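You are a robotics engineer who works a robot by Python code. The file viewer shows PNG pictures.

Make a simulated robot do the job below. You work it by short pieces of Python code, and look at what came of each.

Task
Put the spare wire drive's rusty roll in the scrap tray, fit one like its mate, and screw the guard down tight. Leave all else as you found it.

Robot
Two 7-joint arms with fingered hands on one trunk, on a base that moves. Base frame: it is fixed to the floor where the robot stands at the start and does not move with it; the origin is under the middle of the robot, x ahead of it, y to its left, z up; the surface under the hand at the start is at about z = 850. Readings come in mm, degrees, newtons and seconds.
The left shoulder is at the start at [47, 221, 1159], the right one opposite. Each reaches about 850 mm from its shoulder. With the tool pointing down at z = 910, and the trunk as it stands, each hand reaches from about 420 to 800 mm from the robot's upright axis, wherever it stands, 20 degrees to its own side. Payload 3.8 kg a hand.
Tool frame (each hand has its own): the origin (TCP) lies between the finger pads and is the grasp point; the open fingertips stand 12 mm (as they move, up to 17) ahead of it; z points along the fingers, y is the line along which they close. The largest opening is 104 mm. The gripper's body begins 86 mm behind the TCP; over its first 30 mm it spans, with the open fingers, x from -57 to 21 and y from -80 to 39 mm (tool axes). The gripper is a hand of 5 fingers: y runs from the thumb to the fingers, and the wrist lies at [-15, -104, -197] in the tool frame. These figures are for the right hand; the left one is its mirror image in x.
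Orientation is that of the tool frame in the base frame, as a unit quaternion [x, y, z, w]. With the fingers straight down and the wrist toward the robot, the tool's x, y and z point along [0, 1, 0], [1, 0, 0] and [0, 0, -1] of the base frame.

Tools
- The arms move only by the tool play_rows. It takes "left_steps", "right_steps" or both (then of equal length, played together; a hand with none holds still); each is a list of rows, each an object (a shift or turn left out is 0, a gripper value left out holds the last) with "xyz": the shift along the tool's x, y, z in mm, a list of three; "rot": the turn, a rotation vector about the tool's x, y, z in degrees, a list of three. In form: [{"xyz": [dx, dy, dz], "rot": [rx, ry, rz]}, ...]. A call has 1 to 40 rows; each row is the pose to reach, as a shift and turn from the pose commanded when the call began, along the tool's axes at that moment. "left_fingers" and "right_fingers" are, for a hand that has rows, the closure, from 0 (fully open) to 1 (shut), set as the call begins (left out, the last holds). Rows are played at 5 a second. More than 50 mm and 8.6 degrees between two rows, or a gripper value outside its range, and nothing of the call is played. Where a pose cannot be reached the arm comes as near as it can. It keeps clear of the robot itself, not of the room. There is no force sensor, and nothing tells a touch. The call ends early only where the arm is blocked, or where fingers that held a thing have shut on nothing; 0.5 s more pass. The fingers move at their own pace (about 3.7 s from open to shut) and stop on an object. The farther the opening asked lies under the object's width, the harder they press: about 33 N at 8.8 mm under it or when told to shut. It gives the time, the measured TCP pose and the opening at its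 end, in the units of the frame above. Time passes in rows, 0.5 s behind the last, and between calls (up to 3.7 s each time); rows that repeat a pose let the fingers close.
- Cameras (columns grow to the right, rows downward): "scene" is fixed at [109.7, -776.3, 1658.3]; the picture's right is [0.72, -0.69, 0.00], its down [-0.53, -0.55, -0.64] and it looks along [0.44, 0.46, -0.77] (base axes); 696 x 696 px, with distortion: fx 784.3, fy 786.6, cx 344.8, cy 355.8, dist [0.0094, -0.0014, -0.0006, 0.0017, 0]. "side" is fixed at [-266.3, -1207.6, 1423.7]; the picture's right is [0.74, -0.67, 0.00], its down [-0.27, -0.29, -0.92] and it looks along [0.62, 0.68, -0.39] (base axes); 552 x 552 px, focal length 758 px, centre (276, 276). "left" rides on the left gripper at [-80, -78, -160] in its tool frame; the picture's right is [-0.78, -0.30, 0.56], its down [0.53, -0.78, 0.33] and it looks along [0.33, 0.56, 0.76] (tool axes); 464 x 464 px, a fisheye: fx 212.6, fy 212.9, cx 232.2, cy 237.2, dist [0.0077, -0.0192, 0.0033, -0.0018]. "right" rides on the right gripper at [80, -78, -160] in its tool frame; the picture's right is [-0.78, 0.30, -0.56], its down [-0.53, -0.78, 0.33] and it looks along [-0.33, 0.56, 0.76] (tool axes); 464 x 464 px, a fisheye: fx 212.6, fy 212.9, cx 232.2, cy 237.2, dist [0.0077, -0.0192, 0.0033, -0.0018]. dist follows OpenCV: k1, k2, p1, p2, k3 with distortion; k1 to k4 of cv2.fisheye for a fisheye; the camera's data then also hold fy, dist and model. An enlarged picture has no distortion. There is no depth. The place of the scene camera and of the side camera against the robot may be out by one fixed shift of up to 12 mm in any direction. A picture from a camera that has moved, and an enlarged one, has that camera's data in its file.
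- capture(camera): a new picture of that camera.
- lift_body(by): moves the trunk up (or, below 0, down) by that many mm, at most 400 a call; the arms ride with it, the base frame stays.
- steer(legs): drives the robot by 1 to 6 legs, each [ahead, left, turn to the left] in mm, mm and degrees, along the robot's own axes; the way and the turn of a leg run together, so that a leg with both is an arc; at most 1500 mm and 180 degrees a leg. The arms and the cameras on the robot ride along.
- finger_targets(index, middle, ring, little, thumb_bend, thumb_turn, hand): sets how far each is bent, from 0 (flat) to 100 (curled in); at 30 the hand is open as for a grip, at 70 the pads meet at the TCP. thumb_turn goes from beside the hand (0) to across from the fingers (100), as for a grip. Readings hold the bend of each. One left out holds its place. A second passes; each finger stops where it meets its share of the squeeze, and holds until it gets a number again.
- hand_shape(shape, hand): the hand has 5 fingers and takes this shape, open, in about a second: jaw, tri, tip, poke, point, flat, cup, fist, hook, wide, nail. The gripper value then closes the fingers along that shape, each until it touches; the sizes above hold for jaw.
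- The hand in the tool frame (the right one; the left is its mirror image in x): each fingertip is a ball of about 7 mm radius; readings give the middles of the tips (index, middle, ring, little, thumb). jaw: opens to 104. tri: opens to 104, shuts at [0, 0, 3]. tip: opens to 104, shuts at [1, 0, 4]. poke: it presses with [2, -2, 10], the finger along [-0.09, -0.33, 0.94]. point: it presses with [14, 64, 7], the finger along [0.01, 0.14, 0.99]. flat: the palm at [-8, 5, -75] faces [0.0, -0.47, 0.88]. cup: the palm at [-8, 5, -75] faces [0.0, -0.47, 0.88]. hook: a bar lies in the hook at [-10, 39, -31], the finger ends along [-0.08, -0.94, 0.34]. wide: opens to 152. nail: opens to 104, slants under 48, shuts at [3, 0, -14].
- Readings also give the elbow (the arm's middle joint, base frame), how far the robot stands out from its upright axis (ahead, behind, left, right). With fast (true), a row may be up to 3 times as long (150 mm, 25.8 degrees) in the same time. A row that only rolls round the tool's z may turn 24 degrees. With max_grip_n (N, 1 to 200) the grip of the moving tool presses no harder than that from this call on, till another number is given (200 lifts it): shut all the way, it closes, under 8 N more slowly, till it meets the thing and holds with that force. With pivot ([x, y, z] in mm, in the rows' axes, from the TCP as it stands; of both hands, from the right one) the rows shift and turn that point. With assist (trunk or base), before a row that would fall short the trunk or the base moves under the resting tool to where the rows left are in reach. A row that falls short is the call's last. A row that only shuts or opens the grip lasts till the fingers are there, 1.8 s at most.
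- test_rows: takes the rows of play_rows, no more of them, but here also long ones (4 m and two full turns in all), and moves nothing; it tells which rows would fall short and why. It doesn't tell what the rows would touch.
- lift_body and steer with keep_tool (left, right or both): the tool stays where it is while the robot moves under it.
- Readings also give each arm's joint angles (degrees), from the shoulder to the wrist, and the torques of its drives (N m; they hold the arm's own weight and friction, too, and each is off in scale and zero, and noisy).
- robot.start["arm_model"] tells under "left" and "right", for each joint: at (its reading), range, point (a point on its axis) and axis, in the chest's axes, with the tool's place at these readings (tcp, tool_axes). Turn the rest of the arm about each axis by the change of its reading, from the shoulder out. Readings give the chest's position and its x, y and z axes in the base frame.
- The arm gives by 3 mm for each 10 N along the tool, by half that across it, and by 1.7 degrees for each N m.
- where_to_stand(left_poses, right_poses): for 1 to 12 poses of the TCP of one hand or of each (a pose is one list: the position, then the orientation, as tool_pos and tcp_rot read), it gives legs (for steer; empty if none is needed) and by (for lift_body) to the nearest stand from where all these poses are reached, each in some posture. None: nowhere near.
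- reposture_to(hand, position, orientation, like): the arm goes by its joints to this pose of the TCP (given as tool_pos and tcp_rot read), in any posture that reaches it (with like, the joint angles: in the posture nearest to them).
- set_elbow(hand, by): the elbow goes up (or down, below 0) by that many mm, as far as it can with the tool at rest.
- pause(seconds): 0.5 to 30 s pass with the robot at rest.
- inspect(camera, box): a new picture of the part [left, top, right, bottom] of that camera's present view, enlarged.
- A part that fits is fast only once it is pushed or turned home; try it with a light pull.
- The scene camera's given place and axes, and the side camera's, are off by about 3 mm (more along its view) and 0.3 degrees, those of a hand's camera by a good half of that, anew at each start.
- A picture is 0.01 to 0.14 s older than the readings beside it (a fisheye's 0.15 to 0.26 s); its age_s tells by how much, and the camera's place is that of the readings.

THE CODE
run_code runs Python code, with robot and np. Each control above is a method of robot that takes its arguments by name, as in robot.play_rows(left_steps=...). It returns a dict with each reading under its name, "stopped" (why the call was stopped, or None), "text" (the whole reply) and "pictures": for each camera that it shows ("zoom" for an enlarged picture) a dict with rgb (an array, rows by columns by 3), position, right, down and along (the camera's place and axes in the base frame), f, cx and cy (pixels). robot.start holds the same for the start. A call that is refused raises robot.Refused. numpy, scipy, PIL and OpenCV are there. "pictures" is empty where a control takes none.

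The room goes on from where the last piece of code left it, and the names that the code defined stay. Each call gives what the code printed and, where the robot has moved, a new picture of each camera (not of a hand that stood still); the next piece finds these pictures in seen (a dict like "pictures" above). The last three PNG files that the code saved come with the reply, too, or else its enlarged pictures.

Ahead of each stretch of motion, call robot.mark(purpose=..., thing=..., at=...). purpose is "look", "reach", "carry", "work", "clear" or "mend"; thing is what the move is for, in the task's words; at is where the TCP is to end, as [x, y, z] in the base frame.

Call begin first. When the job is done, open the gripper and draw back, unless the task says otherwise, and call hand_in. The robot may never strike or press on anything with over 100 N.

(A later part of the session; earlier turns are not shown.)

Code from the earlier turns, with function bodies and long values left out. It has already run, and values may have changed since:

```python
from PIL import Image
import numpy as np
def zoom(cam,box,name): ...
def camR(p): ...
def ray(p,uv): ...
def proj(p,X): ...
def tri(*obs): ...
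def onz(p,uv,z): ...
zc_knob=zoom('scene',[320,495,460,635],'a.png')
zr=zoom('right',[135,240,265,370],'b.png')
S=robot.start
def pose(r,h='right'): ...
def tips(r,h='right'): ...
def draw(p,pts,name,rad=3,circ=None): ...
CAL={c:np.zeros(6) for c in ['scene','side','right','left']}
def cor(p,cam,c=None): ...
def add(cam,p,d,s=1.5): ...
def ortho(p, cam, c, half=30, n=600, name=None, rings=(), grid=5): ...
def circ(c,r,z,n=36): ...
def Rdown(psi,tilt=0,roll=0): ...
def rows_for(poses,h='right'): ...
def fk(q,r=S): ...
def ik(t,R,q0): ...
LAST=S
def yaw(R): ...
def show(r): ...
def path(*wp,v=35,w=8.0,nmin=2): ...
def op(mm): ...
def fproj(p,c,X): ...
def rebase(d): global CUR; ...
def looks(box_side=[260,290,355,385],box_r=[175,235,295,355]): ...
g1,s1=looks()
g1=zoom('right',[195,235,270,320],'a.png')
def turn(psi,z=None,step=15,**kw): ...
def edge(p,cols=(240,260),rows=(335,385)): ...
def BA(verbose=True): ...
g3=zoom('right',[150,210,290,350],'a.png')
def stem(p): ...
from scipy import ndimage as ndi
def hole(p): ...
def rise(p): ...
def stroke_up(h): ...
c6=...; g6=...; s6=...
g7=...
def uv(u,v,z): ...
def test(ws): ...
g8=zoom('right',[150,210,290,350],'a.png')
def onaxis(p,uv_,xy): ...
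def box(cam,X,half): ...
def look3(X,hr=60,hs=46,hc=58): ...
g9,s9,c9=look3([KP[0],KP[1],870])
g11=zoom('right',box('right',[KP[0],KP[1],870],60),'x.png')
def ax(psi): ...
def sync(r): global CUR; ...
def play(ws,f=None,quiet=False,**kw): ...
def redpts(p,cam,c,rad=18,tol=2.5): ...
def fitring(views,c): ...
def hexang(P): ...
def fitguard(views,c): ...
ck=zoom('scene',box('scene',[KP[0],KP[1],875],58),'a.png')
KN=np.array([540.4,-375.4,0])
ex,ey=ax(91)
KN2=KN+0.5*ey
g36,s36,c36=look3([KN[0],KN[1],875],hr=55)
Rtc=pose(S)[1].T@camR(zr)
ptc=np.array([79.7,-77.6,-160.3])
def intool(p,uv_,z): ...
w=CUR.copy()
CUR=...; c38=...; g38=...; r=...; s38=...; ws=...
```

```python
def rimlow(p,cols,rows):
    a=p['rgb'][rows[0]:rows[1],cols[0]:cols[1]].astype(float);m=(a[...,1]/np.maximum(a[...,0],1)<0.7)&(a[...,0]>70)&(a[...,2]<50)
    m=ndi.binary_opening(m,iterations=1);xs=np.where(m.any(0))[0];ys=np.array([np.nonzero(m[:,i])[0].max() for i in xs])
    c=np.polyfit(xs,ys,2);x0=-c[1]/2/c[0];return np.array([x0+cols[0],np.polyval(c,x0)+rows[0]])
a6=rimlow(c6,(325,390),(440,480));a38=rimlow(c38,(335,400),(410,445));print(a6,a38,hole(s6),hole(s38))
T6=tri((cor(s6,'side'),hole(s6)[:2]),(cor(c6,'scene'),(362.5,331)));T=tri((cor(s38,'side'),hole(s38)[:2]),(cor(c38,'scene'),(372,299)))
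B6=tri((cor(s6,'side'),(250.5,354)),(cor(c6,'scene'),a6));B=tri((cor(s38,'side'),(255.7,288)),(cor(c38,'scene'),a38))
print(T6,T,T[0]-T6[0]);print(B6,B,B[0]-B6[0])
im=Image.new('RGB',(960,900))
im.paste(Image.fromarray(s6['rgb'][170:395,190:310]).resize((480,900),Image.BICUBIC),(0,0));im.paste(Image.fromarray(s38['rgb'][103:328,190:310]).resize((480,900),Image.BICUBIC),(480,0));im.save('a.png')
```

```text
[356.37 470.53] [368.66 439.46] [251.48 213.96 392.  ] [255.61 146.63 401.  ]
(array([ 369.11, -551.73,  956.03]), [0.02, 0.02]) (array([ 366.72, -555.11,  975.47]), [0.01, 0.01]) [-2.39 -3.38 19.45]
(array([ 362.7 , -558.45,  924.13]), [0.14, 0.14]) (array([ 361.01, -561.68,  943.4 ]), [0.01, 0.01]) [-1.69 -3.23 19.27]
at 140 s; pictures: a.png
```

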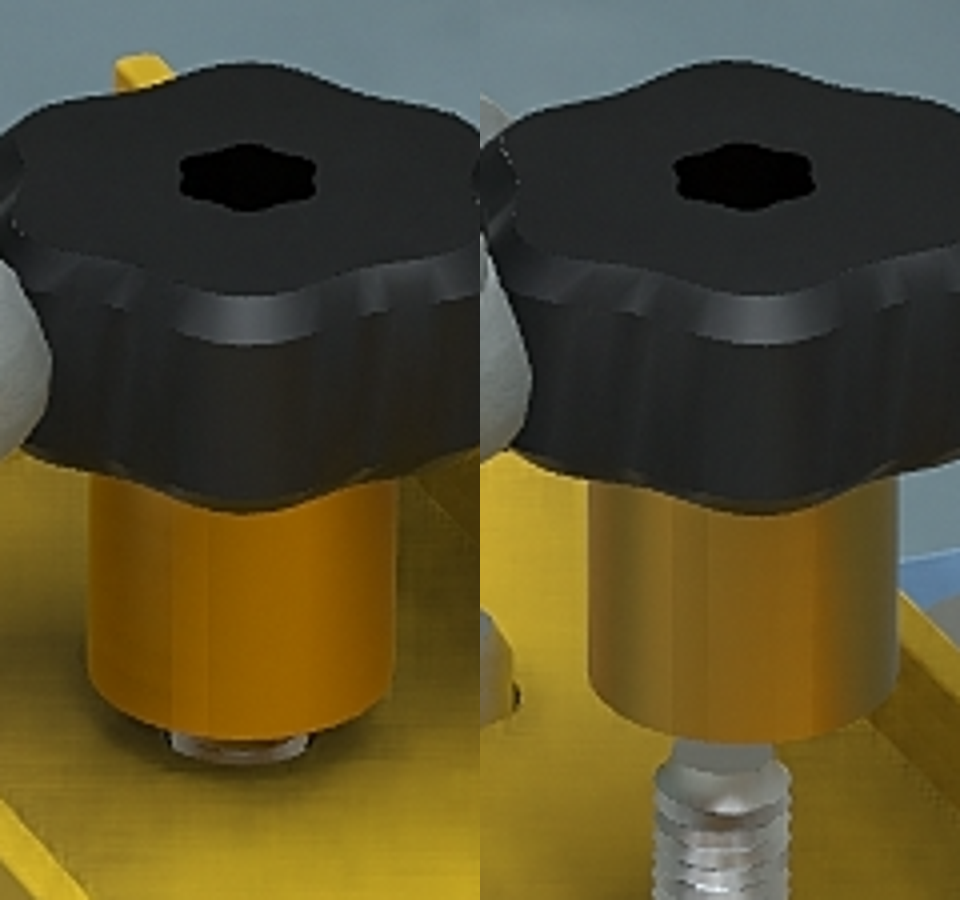

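```python
ref=[((141,223),(205,423)),((390,173),(565,326)),((117,129),(161,363)),((55,104),(84,270))]
now=[((143,153),(210,384)),((393,105),(577,286)),((114,58),(169,322)),((56,31),(87,213))]
for (a,b),(c,d) in zip(ref,now):
    X,e=tri((cor(s6,'side'),a),(cor(c6,'scene'),b));Y,e2=tri((cor(s38,'side'),c),(cor(c38,'scene'),d));print(Y-X,e,e2)
for n,p,u in[('g6',g6,(269,196)),('g7',g7,(269,194)),('now',g38,(262,192))]: print(n,intool(p,u,-3))
print(fk(LAST['right_joint angles'],LAST)[0])
```

```text
[-1.41 -2.11 19.02] [0.17, 0.17] [0.11, 0.11]
[-1.49 -1.9  18.49] [0.1, 0.1] [0.06, 0.06]
[-1.62 -1.98 18.88] [0.95, 0.95] [0.07, 0.07]
[ 0.47 -0.12 18.32] [0.39, 0.39] [0.56, 0.56]
g6 [-0.89  0.42 -3.  ]
g7 [-0.65  1.02 -3.  ]
now [ 1.92  0.34 -3.  ]
[ 369.33 -551.92  972.46]
at 140 s; pictures: none, as the robot has not moved
```

```python
KC=np.array([369+1.8,-552+3.25])
r=play([[KC[0],KC[1],z,139] for z in(971,968.5,967.5)])
def khole_scene(p,guess):
    a=ndi.gaussian_filter(p['rgb'].astype(float),(1,1,0));u,v=int(guess[0]),int(guess[1]);w=a[v-45:v+45,u-45:u+45]
    m=ndi.binary_fill_holes(w[...,2]<0.55*np.median(w[...,2]));l,n=ndi.label(m);i=np.argmax(np.bincount(l.ravel())[1:])+1;y,x=np.nonzero(l==i);return np.array([x.mean()+u-45,y.mean()+v-45,len(x)])
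def kmeas(zguess):
    s=zoom('side',[260,290,355,385],'b.png');g=zoom('right',[150,210,290,350],'a.png');c=zoom('scene',[320,495,436,611],'c.png')
    hc=khole_scene(c,proj(cor(c,'scene'),[369,-552,zguess])[0]);hs=hole(s)
    X,e=tri((cor(s,'side'),hs[:2]),(cor(c,'scene'),hc[:2]));print('knob top',X,e,hs,hc,'rise',rise(s));return s,g,c,X
hc=khole_scene(c6,(362,331));REF6=tri((cor(s6,'side'),hole(s6)[:2]),(cor(c6,'scene'),hc[:2]))[0];print(REF6,hc)
s39,g39,c39,X=kmeas(970)
```

```text
t 140.4 stop None pos [ 371.  -548.4  967.7] yaw 139.3 err [0.2  0.35 0.2 ] [-0.35  0.22 -0.29] w 22.2
  tips [[10.3, 17.2, 4.1], [-9.6, 17.3, 4.1], [-25.4, -3.7, -66.4], [-36.7, -5.4, -71.0], [0.2, -21.1, 3.1]] bend [61.0, 63.0, 100.0, 100.0, 59.0, 100.0]
  q [131.3, 70.8, -138.2, 61.0, 123.4, -115.4, -152.2] tq [10.88, -7.18, 5.75, -0.07, 0.22, -0.52, -0.1] chest [7.8, -1.8, 1163.6]
[ 369.08 -551.74  956.04] [ 362.28  331.15 1850.  ]
knob top [ 369.59 -550.4   970.71] [0.02, 0.02] [249.92 154.78 386.  ] [ 362.18  281.67 1893.  ] rise 19.731496693743953
at 140 s; pictures: scene, right, side, b.png, a.png, c.png
```

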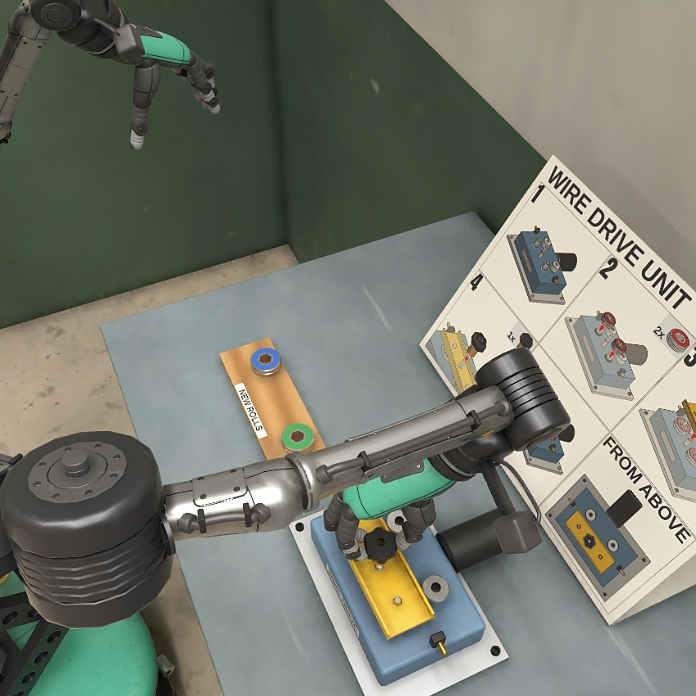

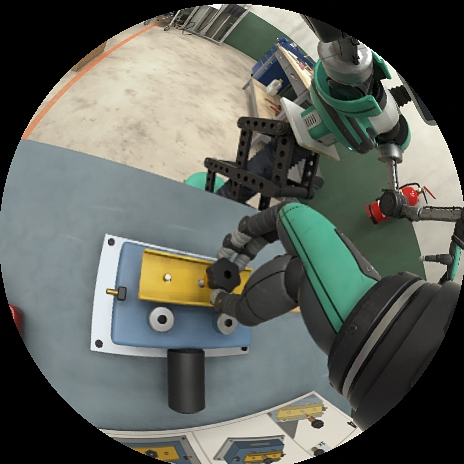

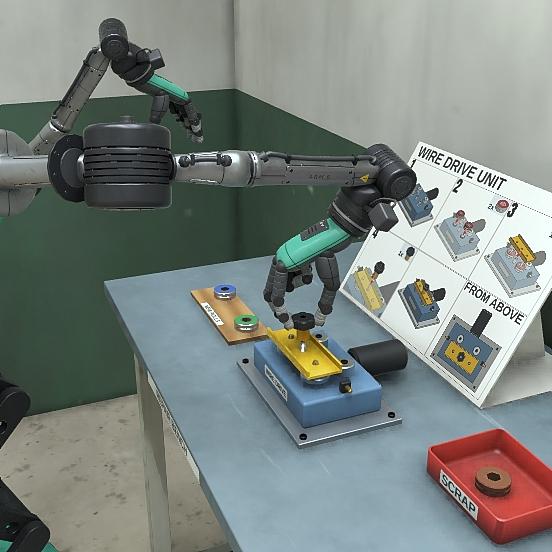

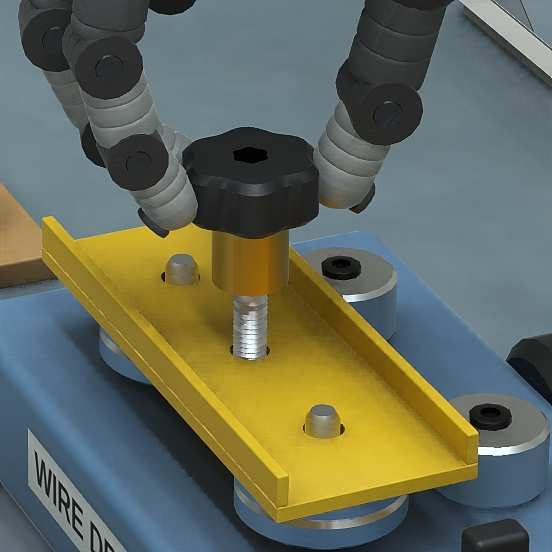

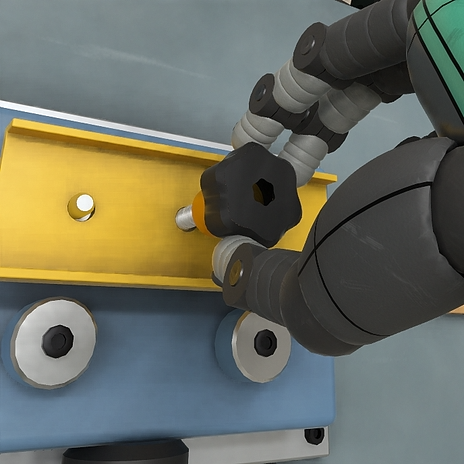

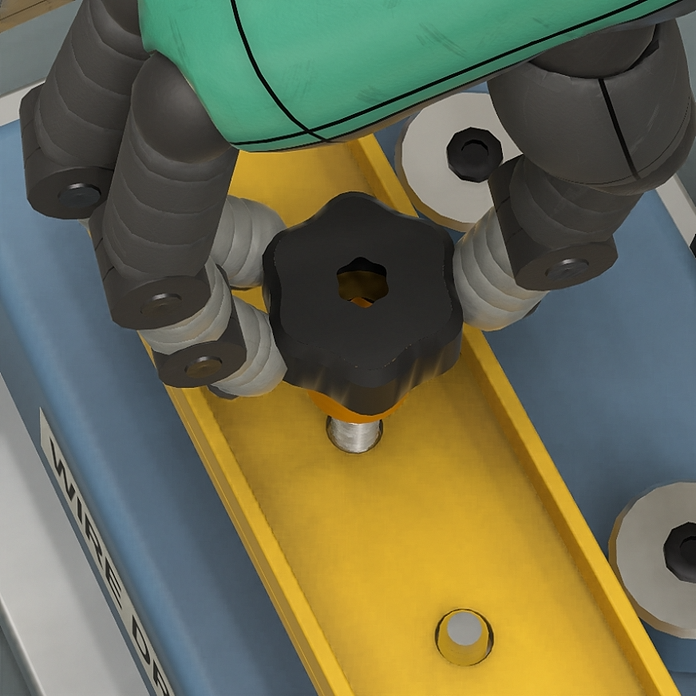

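```python
KC=KC+[-0.8,-1.15]
r=play([[KC[0],KC[1],z,139] for z in(966.8,966)])
s40,g40,c40,X=kmeas(969)
d=REF6[:2]-X[:2]-[0.4,0.1];print(d)
if np.linalg.norm(d)<1.0:
    KC=KC+0.6*d
    r=play([[KC[0],KC[1],z,139] for z in(965,963,960.5,958,955.5,954)])
    s41,g41,c41,X=kmeas(958)
```

```text
t 141.0 stop None pos [ 369.8 -549.6  965.8] yaw 139.2 err [-0.2  0.3 -0.2] [-0.25  0.27 -0.18] w 22.2
  tips [[10.3, 17.2, 4.1], [-9.6, 17.3, 4.1], [-25.4, -3.7, -66.4], [-36.7, -5.4, -71.0], [0.2, -21.1, 3.1]] bend [61.0, 63.0, 100.0, 100.0, 59.0, 100.0]
  q [131.1, 70.9, -138.2, 60.8, 123.3, -115.3, -152.5] tq [10.03, -8.0, 5.76, -0.38, 0.23, -0.51, -0.11] chest [8.0, -1.7, 1163.6]
knob top [ 368.63 -551.98  969.88] [0.05, 0.05] [251.54 161.47 396.  ] [ 365.02  294.42 1894.  ] rise 17.957985545997055
[0.04 0.14]
t 142.7 stop None pos [ 369.8 -548.6  953.6] yaw 139.2 err [-0.23  1.22 -0.4 ] [-0.25  0.27 -0.18] w 22.5
  tips [[8.0, 19.6, 3.7], [-8.0, 16.9, 4.8], [-25.4, -3.7, -66.4], [-36.7, -5.4, -71.0], [-0.1, -21.4, 2.7]] bend [61.0, 62.0, 100.0, 100.0, 60.0, 100.0]
  q [126.0, 71.9, -132.9, 60.7, 121.5, -114.8, -152.4] tq [10.56, -6.12, 5.78, -0.36, -0.06, -0.31, -0.06] chest [7.7, -1.3, 1164.1]
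knob top [ 369.21 -551.63  956.98] [0.03, 0.03] [251.52 210.06 391.  ] [ 362.78  327.55 1789.  ] rise 5.08254475703325
at 143 s; pictures: scene, right, side, b.png, a.png, c.png
```

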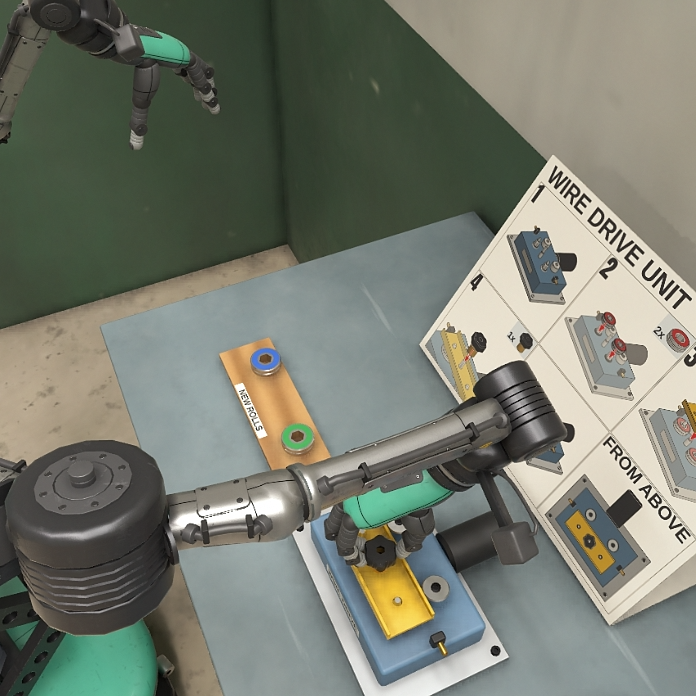

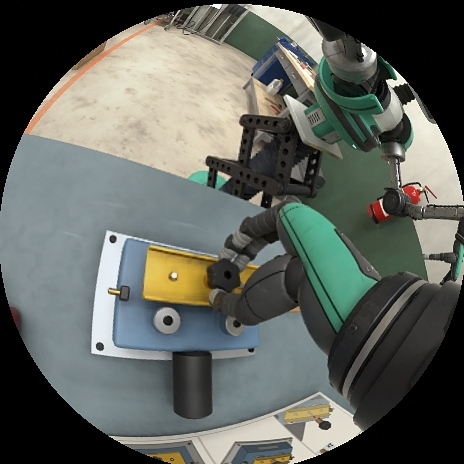

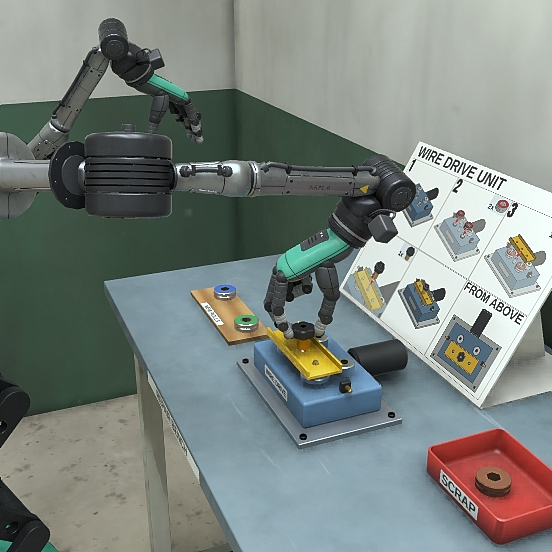

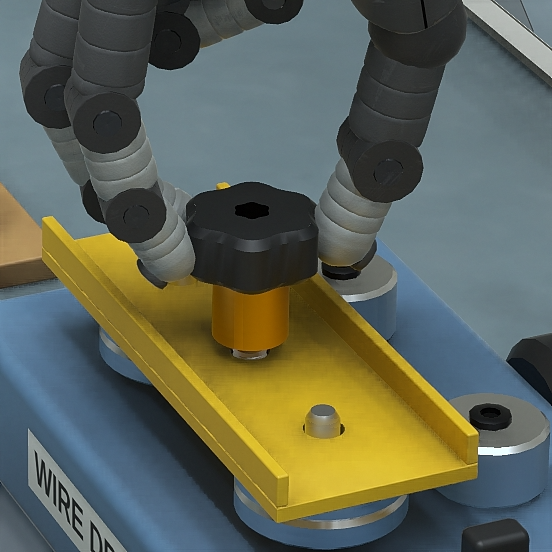

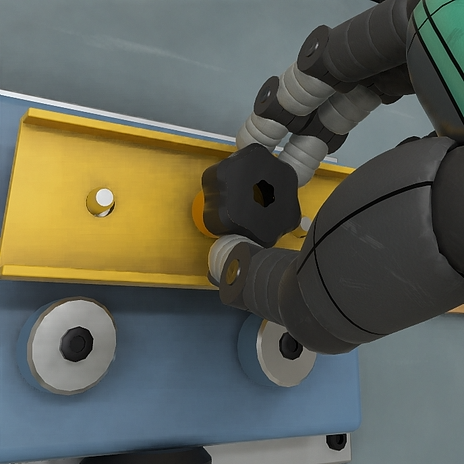

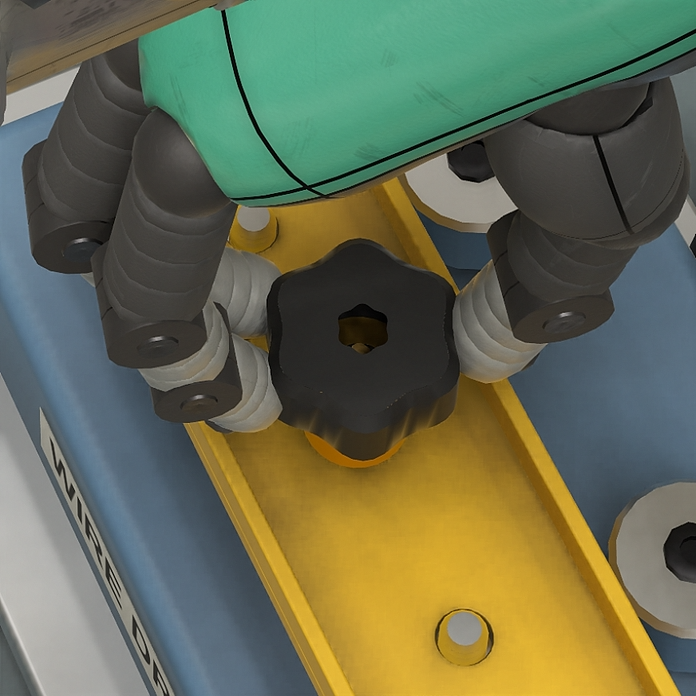

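```python
KX,KY=368.8,-551.4
robot.mark(purpose='work',thing='guard knob (screw down)',at=[KX,KY,949])
n=21;st=np.ones(n);st[0]=st[-1]=.5;u=np.cumsum(st)/st.sum()
ws=[]
for x_ in u:
    psi=139-300*x_;e=ax(psi)[0]*(1.8-0.8*x_)
    ws.append([KX-e[0],KY-e[1],954-min(1.5,x_*25)-1.05*x_,psi])
r=play(ws)
ge=zoom('right',[150,210,290,350],'d.png')
r=play([CUR],f=op(46),quiet=True)
r=turn(139,949.3+4.0,step=18)
s42,g42,c42,X=kmeas(956)
Image.fromarray(ge['rgb']).save('a.png')
```

```text
t 147.5 stop None pos [ 368.  -549.8  952.1] yaw -161.0 err [-0.47  0.65  0.65] [0.01 0.41 0.04] w 21.7
  tips [[7.7, 17.4, 3.8], [-8.6, 18.3, 4.3], [-25.4, -3.7, -66.4], [-36.7, -5.4, -71.0], [-1.3, -20.6, 3.1]] bend [61.0, 62.0, 100.0, 100.0, 59.0, 100.0]
  q [135.1, 74.7, -137.8, 84.0, 90.6, -115.9, 164.1] tq [9.16, -7.85, 6.67, 0.21, -0.2, -0.23, -0.09] chest [7.1, 0.2, 1165.0]
t 153.4 stop None pos [ 367.9 -551.7  954.1] yaw 139.4 err [-0.9 -0.3  0.8] [-0.22 -0.35 -0.44] w 46.0
  tips [[9.6, 30.1, 3.5], [-9.3, 29.8, 4.1], [-25.3, -7.2, -55.9], [-36.8, -8.2, -62.2], [-0.1, -31.1, 3.8]] bend [52.0, 52.0, 95.0, 96.0, 52.0, 100.0]
  q [121.4, 73.2, -126.3, 60.8, 119.1, -115.5, -152.3] tq [10.87, -5.26, 5.98, 0.54, 0.14, -0.56, -0.03] chest [6.2, -0.5, 1166.6]
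knob top [ 369.2  -551.64  955.95] [0.01, 0.01] [251.5 214.  390. ] [ 362.42  330.49 1783.  ] rise 4.037455242966749
at 153 s; pictures: scene, right, side, b.png, c.png, a.png
```

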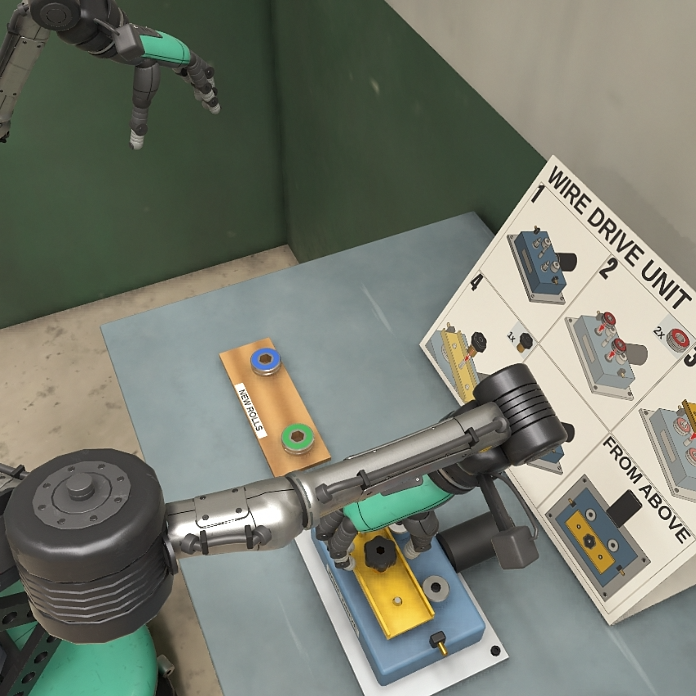

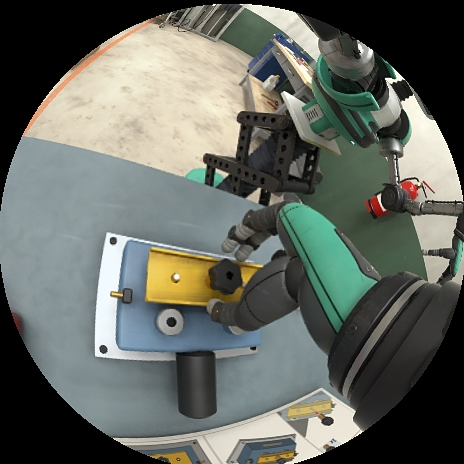

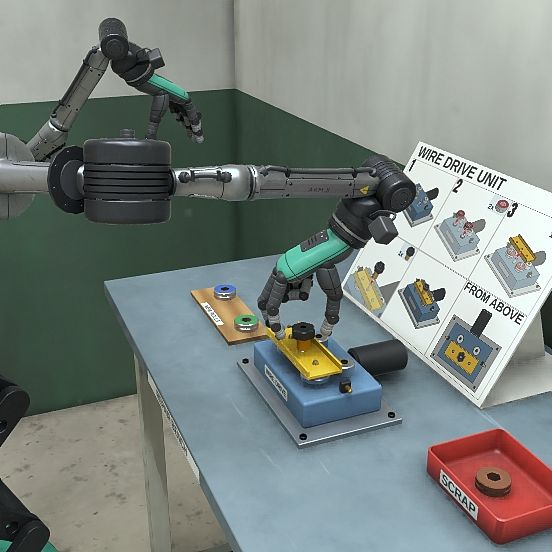

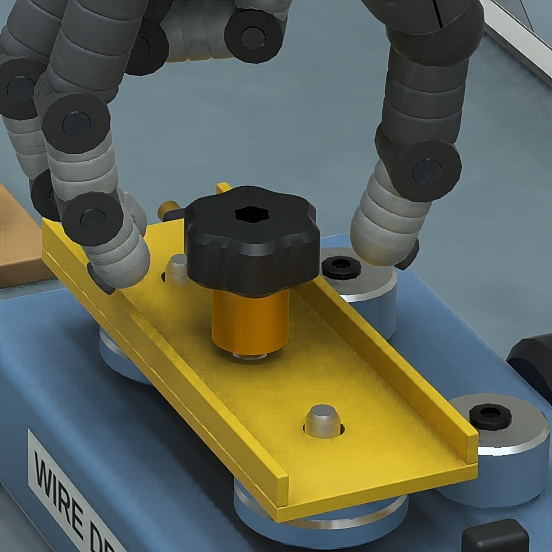

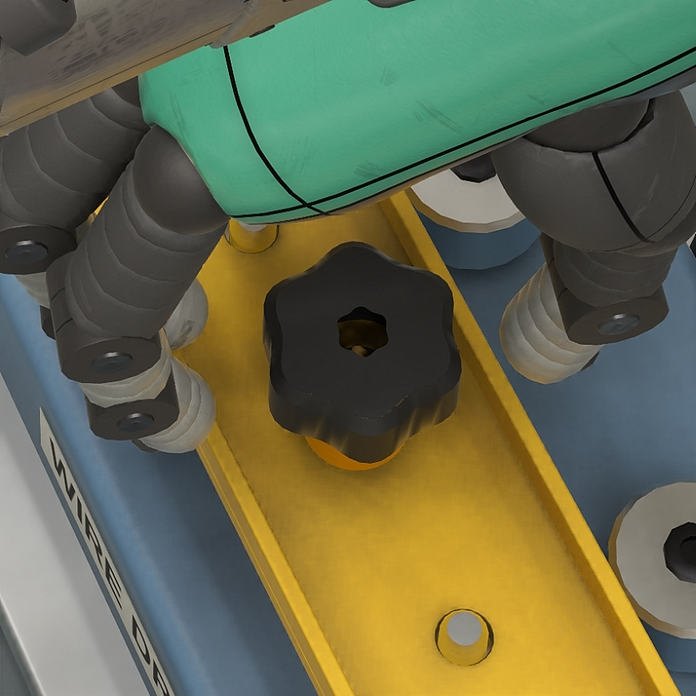

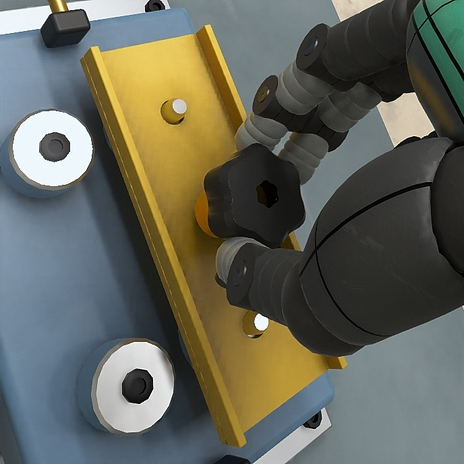

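```python
def lobes(c,X):
    q=cor(c,'scene');th=np.radians(np.arange(0,360,2));rr=np.arange(2.5,6,0.05)
    P=np.stack([X[0]+rr[None]*np.cos(th)[:,None],X[1]+rr[None]*np.sin(th)[:,None],np.full((len(th),len(rr)),X[2])],-1)
    uv_=proj(q,P.reshape(-1,3));b=ndi.map_coordinates(c['rgb'][...,2].astype(float),[uv_[:,1],uv_[:,0]],order=1).reshape(len(th),-1)
    rad=(1-np.clip(b/np.median(b[:,-5:]),0,1)).sum(1);return (np.degrees(np.angle((rad*np.exp(6j*th)).sum()))/6)%60
print('orig',lobes(zc_knob,onz(cor(zc_knob,'scene'),(300,284),952.2)),'s6',lobes(c6,REF6),'now',lobes(c42,X))
KX,KY=368.9,-551.4
h=4.04
for i in range(3):
    r=play([CUR],f=op(16),quiet=True)
    r=turn(-161,CUR[2]-1.3,step=15)
    r=play([CUR],f=op(46),quiet=True)
    r=turn(139,949.0+h-1.05,step=18,quiet=True)
    s43,g43,c43,X=kmeas(952+h-1)
    hn=rise(s43);d=h-hn;h=hn;print('sink',d,'lobes',lobes(c43,X))
    if abs(d-1.05)>0.25: break
```

```text
orig 39.60329172849052 s6 46.721762237217476 now 52.32673379206711
t 160.5 stop None pos [ 368.8 -552.8  953.1] yaw -161.4 err [-0.1 -1.4  1.1] [-0.07 -0.09  0.36] w 21.4
  tips [[9.1, 18.3, 3.5], [-9.9, 18.4, 3.6], [-26.7, -4.1, -66.7], [-36.2, -4.7, -71.4], [-0.1, -21.0, 3.2]] bend [61.0, 61.0, 100.0, 100.0, 59.0, 100.0]
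  q [136.0, 74.2, -138.9, 83.3, 91.4, -115.8, 163.7] tq [9.56, -7.91, 6.53, 0.49, 0.28, -1.04, -0.09] chest [8.1, 0.0, 1163.0]
knob top [ 369.07 -551.73  955.02] [0.01, 0.01] [251.3  217.88 391.  ] [ 362.05  334.01 1852.  ] rise 3.008631713554987
sink 1.031368286445013 lobes 55.2388217341611
t 172.4 stop None pos [ 369.9 -552.9  951.3] yaw -161.4 err [ 1.   -1.5   0.61] [-0.25  0.04  0.45] w 22.3
  tips [[10.3, 17.3, 2.8], [-8.9, 18.5, 4.2], [-25.9, -4.5, -65.6], [-36.8, -6.6, -71.0], [0.8, -19.7, 3.0]] bend [62.0, 61.0, 100.0, 100.0, 60.0, 100.0]
  q [136.1, 73.9, -139.4, 83.3, 91.5, -115.6, 164.0] tq [9.06, -6.75, 5.66, 0.32, 0.01, -1.19, -0.05] chest [8.4, 0.7, 1163.8]
knob top [ 369.1  -551.73  953.95] [0.01, 0.01] [251.35 221.94 391.  ] [ 361.9   336.88 1847.  ] rise 1.9323657289002494
sink 1.0762659846547376 lobes 57.10569125979111
t 184.2 stop None pos [ 369.7 -551.8  949.9] yaw -161.0 err [ 0.8  -0.4   0.24] [-0.12  0.23  0.04] w 22.2
  tips [[9.2, 17.6, 3.8], [-8.1, 17.9, 4.4], [-24.6, -3.9, -65.0], [-37.2, -5.1, -72.3], [-0.1, -20.8, 3.1]] bend [62.0, 62.0, 100.0, 100.0, 60.0, 100.0]
  q [136.2, 74.2, -139.7, 83.9, 91.2, -115.3, 163.9] tq [9.4, -7.87, 6.33, 0.01, -0.41, -1.32, -0.03] chest [7.9, 0.7, 1164.9]
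knob top [ 369.07 -551.74  952.93] [0.0, 0.0] [251.27 225.9  392.  ] [ 361.54  339.9  1847.  ] rise 0.8831440184769555
sink 1.049221710423294 lobes 1.5292970161436035
at 190 s; pictures: scene, side, b.png, a.png, c.png
```

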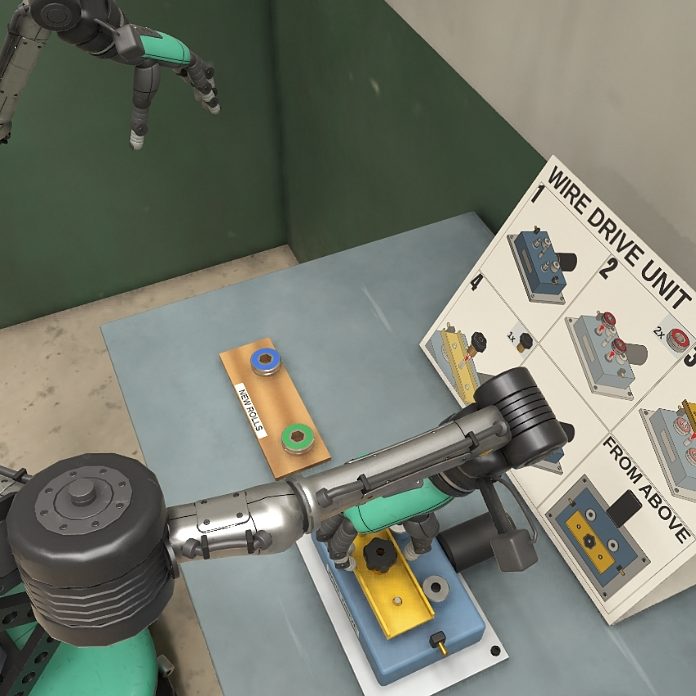

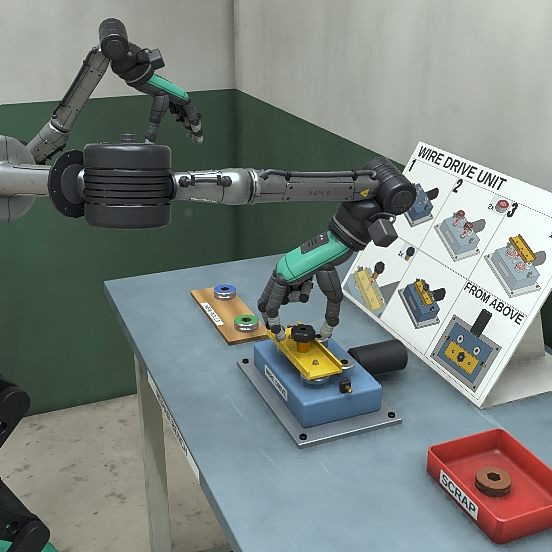

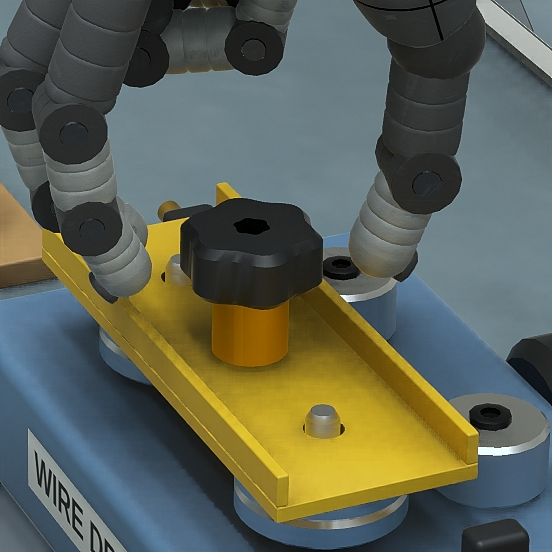

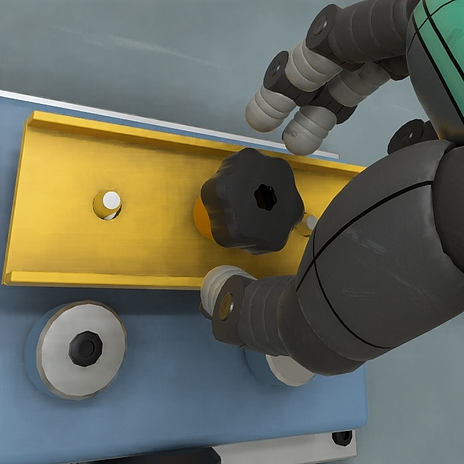

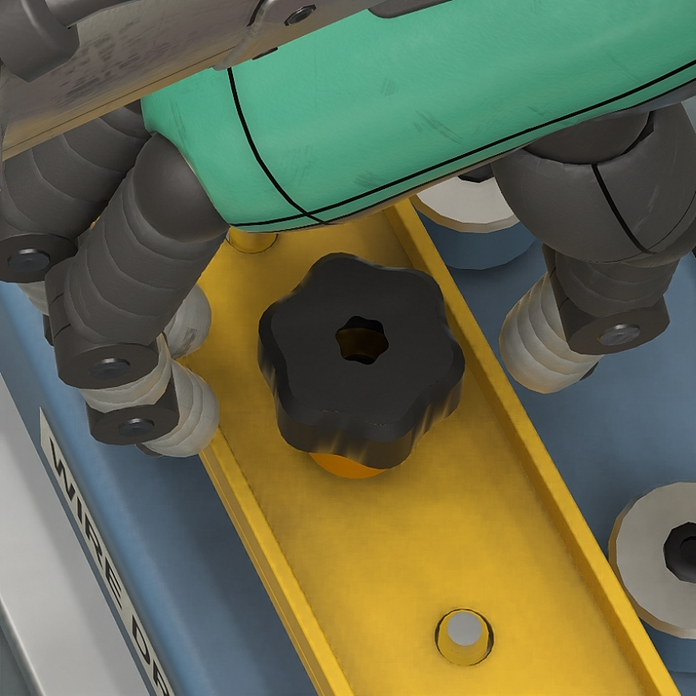

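```python
r=play([CUR],f=op(10))
def kview():
    g=zoom('right',[188,236,266,314],'x.png');return g
k0=kview()
psis=list(np.linspace(139,-96,17)[1:])+[-105,-112,-118,-123,-127]
psis=[132]+psis
z0=CUR[2]
r=play([[KX,KY,z0-1.1*min(1,(139-p)/250),p] for p in psis])
k1=kview();s44=zoom('side',[260,290,355,385],'b.png')
def pair(ks,name):
    im=Image.new('RGB',(464*len(ks),928))
    for i,k in enumerate(ks):
        im.paste(Image.fromarray(k['rgb']),(464*i,0));im.paste(ortho(k,'right',[369.1,-551.8,952.3],half=26,n=464,rings=(16.5,)),(464*i,464))
    im=im.point(lambda v:255*(v/255)**0.6);im.save(name)
pair([k0,k1],'a.png')
```

```text
t 191.4 stop None pos [ 369.7 -552.5  950. ] yaw 139.0 err [ 0.8  -1.1   0.12] [-0.3   0.11 -0.03] w 23.6
  tips [[8.3, 18.6, 3.3], [-11.1, 19.0, 2.5], [-25.1, -7.3, -60.2], [-35.7, -6.4, -66.2], [0.0, -19.3, 2.3]] bend [62.0, 62.0, 98.0, 100.0, 60.0, 100.0]
  q [120.3, 73.3, -124.7, 60.5, 118.5, -115.9, -151.8] tq [10.12, -5.42, 5.68, 0.86, 0.62, -1.15, 0.0] chest [6.0, -1.1, 1164.0]
t 196.3 stop None pos [ 370.2 -551.3  949.2] yaw -127.3 err [1.3  0.1  0.42] [-0.18 -0.18  0.34] w 23.3
  tips [[9.7, 18.4, 3.2], [-10.4, 17.5, 2.8], [-25.7, -4.1, -65.5], [-36.4, -4.8, -71.0], [-0.1, -19.9, 2.0]] bend [62.0, 62.0, 100.0, 100.0, 58.0, 100.0]
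  q [111.2, 86.1, -106.2, 100.4, 65.8, -115.9, 136.1] tq [7.21, -1.69, 6.35, 1.28, -0.37, -1.08, -0.09] chest [7.8, 0.5, 1163.1]
at 196 s; pictures: scene, right, side, x.png, b.png, a.png
```

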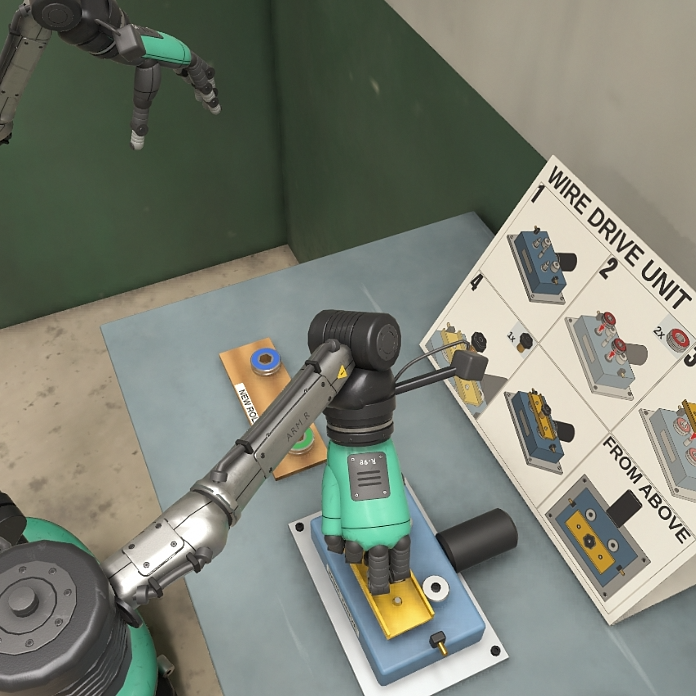

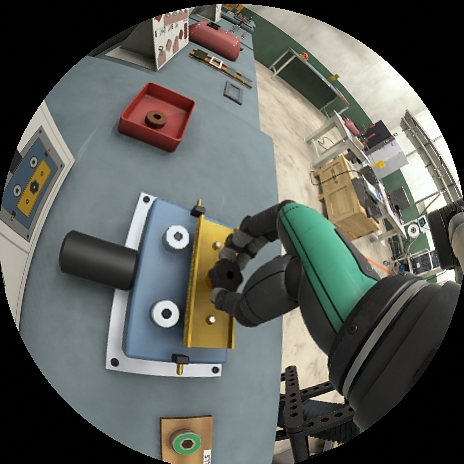

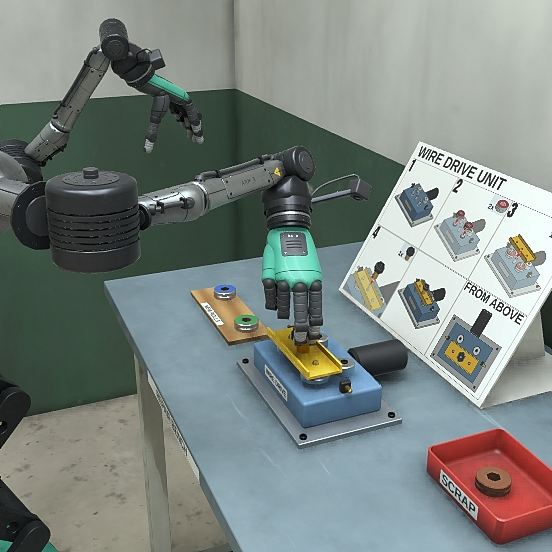

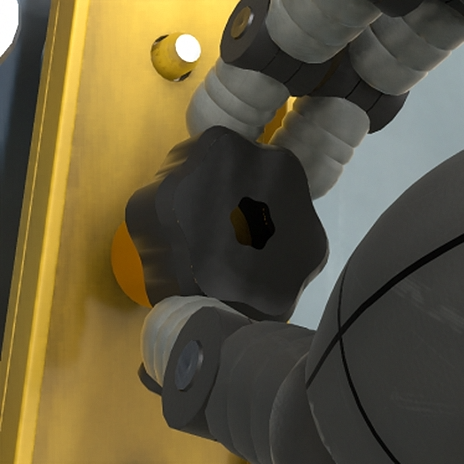

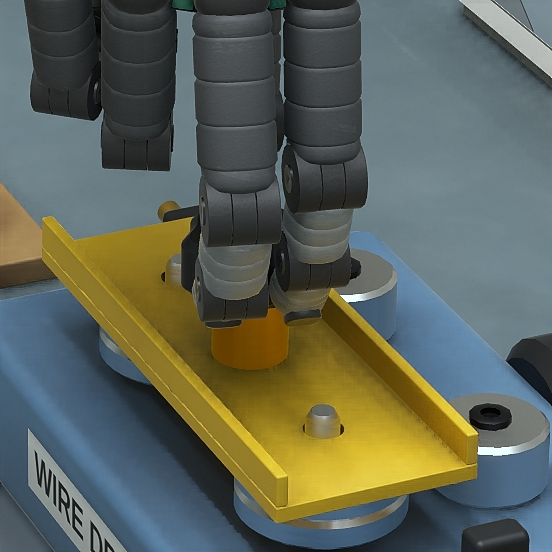

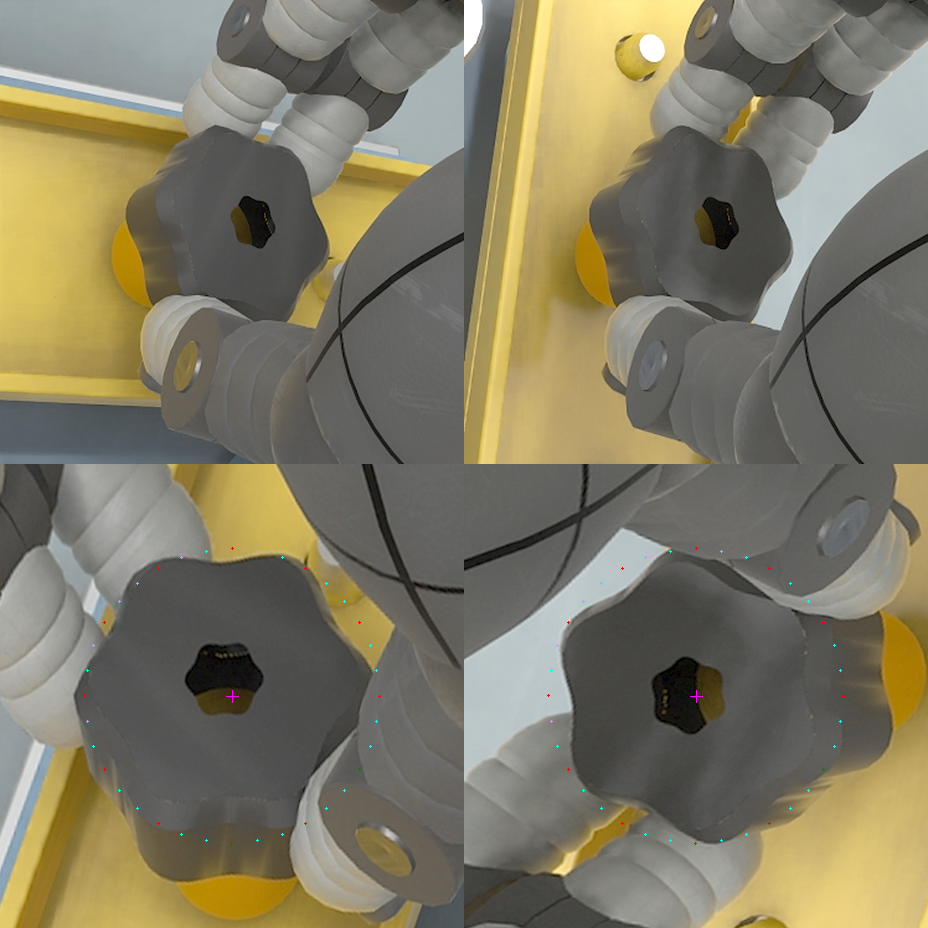

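```python
r=play([[KX,KY,CUR[2],p] for p in(-131,-136,-141,-146,-150)])
k2=kview();s45=zoom('side',[260,290,355,385],'b.png')
pair([k1,k2],'a.png')
for s in(s1,s43,s44,s45): print(edge(s)[26:42])
```

```text
t 197.8 stop None pos [ 370.7 -551.8  949.1] yaw -150.0 err [ 1.8  -0.4   0.32] [-0.16 -0.04  0.  ] w 23.2
  tips [[9.7, 18.4, 3.2], [-10.2, 19.5, 2.8], [-25.0, -4.2, -65.6], [-37.3, -5.7, -70.8], [-1.0, -19.0, 1.6]] bend [62.0, 62.0, 100.0, 100.0, 58.0, 100.0]
  q [136.0, 77.1, -137.0, 89.0, 83.7, -115.4, 155.7] tq [9.1, -6.74, 5.98, 1.15, 0.16, -1.74, -0.08] chest [9.5, -1.4, 1162.2]
[0.63 0.63 0.63 0.63 0.63 0.63 0.64 0.67 0.69 0.74 0.79 0.82 0.8  0.81 0.81 0.81]
[0.64 0.64 0.64 0.65 0.69 0.7  0.75 0.8  0.82 0.81 0.81 0.82 0.82 0.82 0.81 0.82]
[0.63 0.63 0.63 0.63 0.63 0.63 0.63 0.66 0.7  0.75 0.8  0.82 0.81 0.82 0.81 0.81]
[0.63 0.63 0.63 0.63 0.63 0.63 0.63 0.66 0.7  0.74 0.8  0.82 0.81 0.82 0.81 0.81]
at 198 s; pictures: scene, right, side, x.png, b.png, a.png
```

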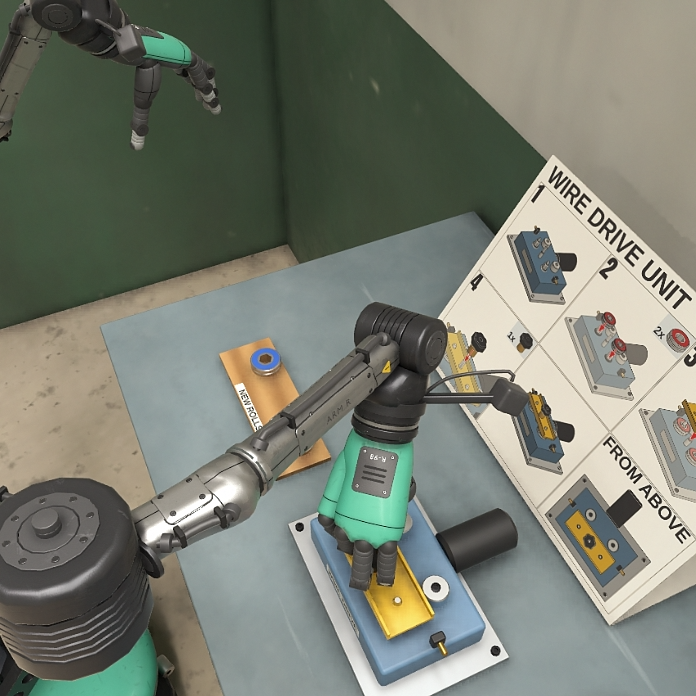

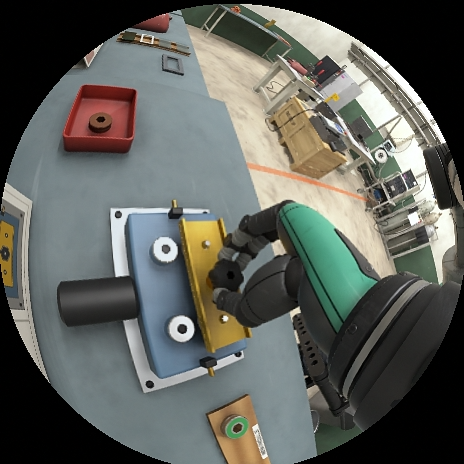

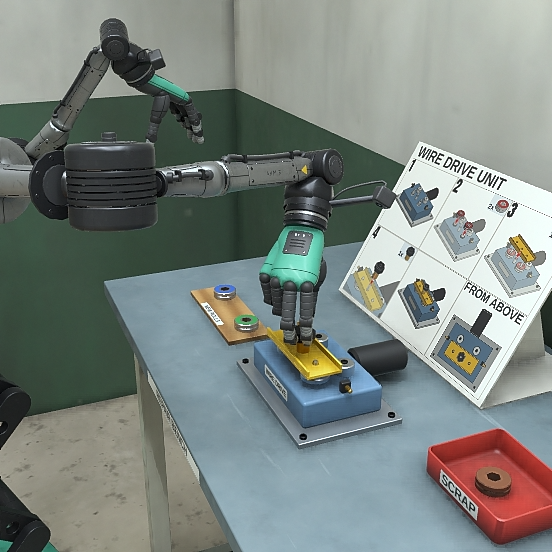

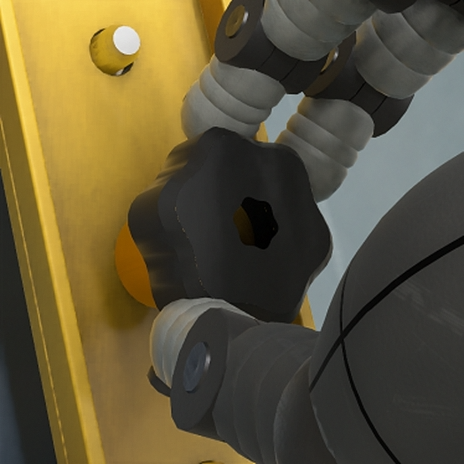

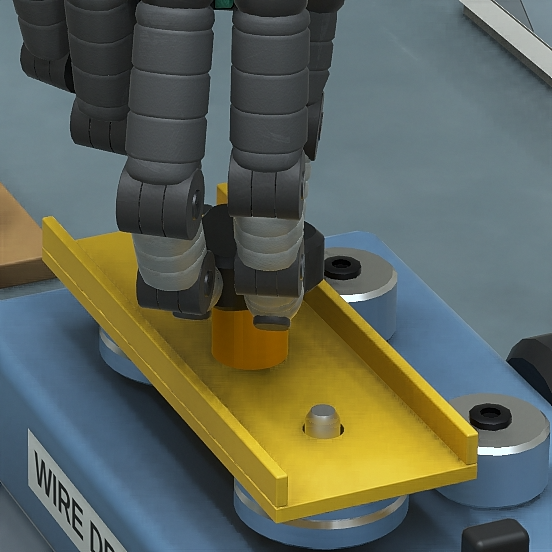

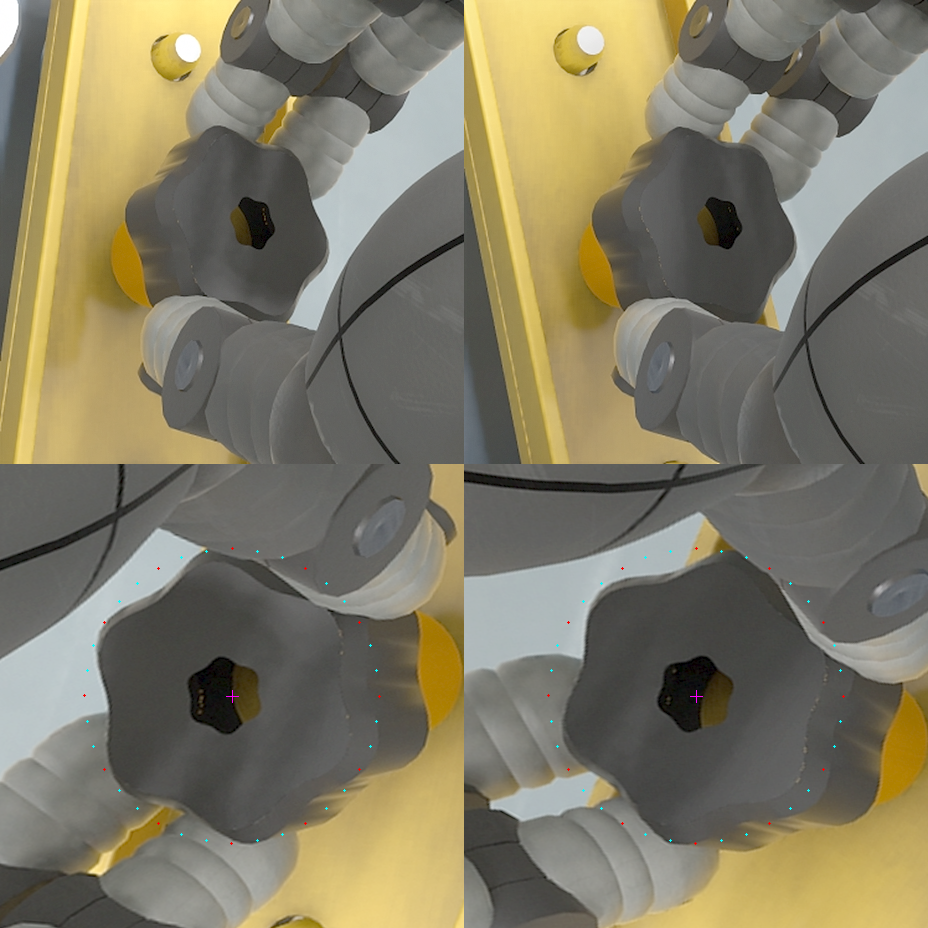

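```python
ws=[[KX,KY,CUR[2],p] for p in(-154,-158,-162,-165)]
if test(ws):
    r=play(ws)
    k3=kview();s46=zoom('side',[260,290,355,385],'b.png')
    pair([k2,k3],'a.png')
def lob_hand(k):
    im=np.array(ortho(k,'right',[369.1,-551.8,952.3],half=8,n=160).convert('RGB')).astype(float)
    b=ndi.median_filter(im[...,2],5);m=ndi.binary_fill_holes(b<0.55*np.median(b));l,n=ndi.label(m);i=np.argmax(np.bincount(l.ravel())[1:])+1;y,x=np.nonzero(l==i)
    X=np.array([369.1+(x.mean()-80)*.1,-551.8-(y.mean()-80)*.1,952.3])
    q=cor(k,'right');th=np.radians(np.arange(0,360,2));rr=np.arange(2.5,6,0.05)
    P=np.stack([X[0]+rr[None]*np.cos(th)[:,None],X[1]+rr[None]*np.sin(th)[:,None],np.full((len(th),len(rr)),X[2])],-1)
    uv_=proj(q,P.reshape(-1,3));b=ndi.map_coordinates(k['rgb'][...,2].astype(float),[uv_[:,1],uv_[:,0]],order=1).reshape(len(th),-1)
    rad=(1-np.clip(b/np.median(b[:,-5:]),0,1)).sum(1);return round((np.degrees(np.angle((rad*np.exp(6j*th)).sum()))/6)%60,1)
print([lob_hand(k) for k in(k0,k1,k2,k3)])
```

```text
4 every row is in reach
t 198.9 stop None pos [ 369.8 -553.3  949.4] yaw -164.8 err [ 0.9  -1.9   0.62] [-0.29  0.37 -0.21] w 23.8
  tips [[7.8, 18.4, 2.8], [-10.2, 19.5, 2.8], [-25.0, -4.2, -65.6], [-36.9, -5.3, -71.0], [-3.0, -20.4, 2.2]] bend [63.0, 62.0, 100.0, 100.0, 58.0, 100.0]
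  q [135.8, 73.1, -140.2, 81.6, 93.7, -115.1, 166.4] tq [10.17, -6.97, 6.39, 0.61, 0.55, -1.23, 0.0] chest [9.5, -1.4, 1162.3]
[np.float64(1.2), np.float64(35.0), np.float64(15.5), np.float64(4.7)]
at 199 s; pictures: scene, right, side, x.png, b.png, a.png
```

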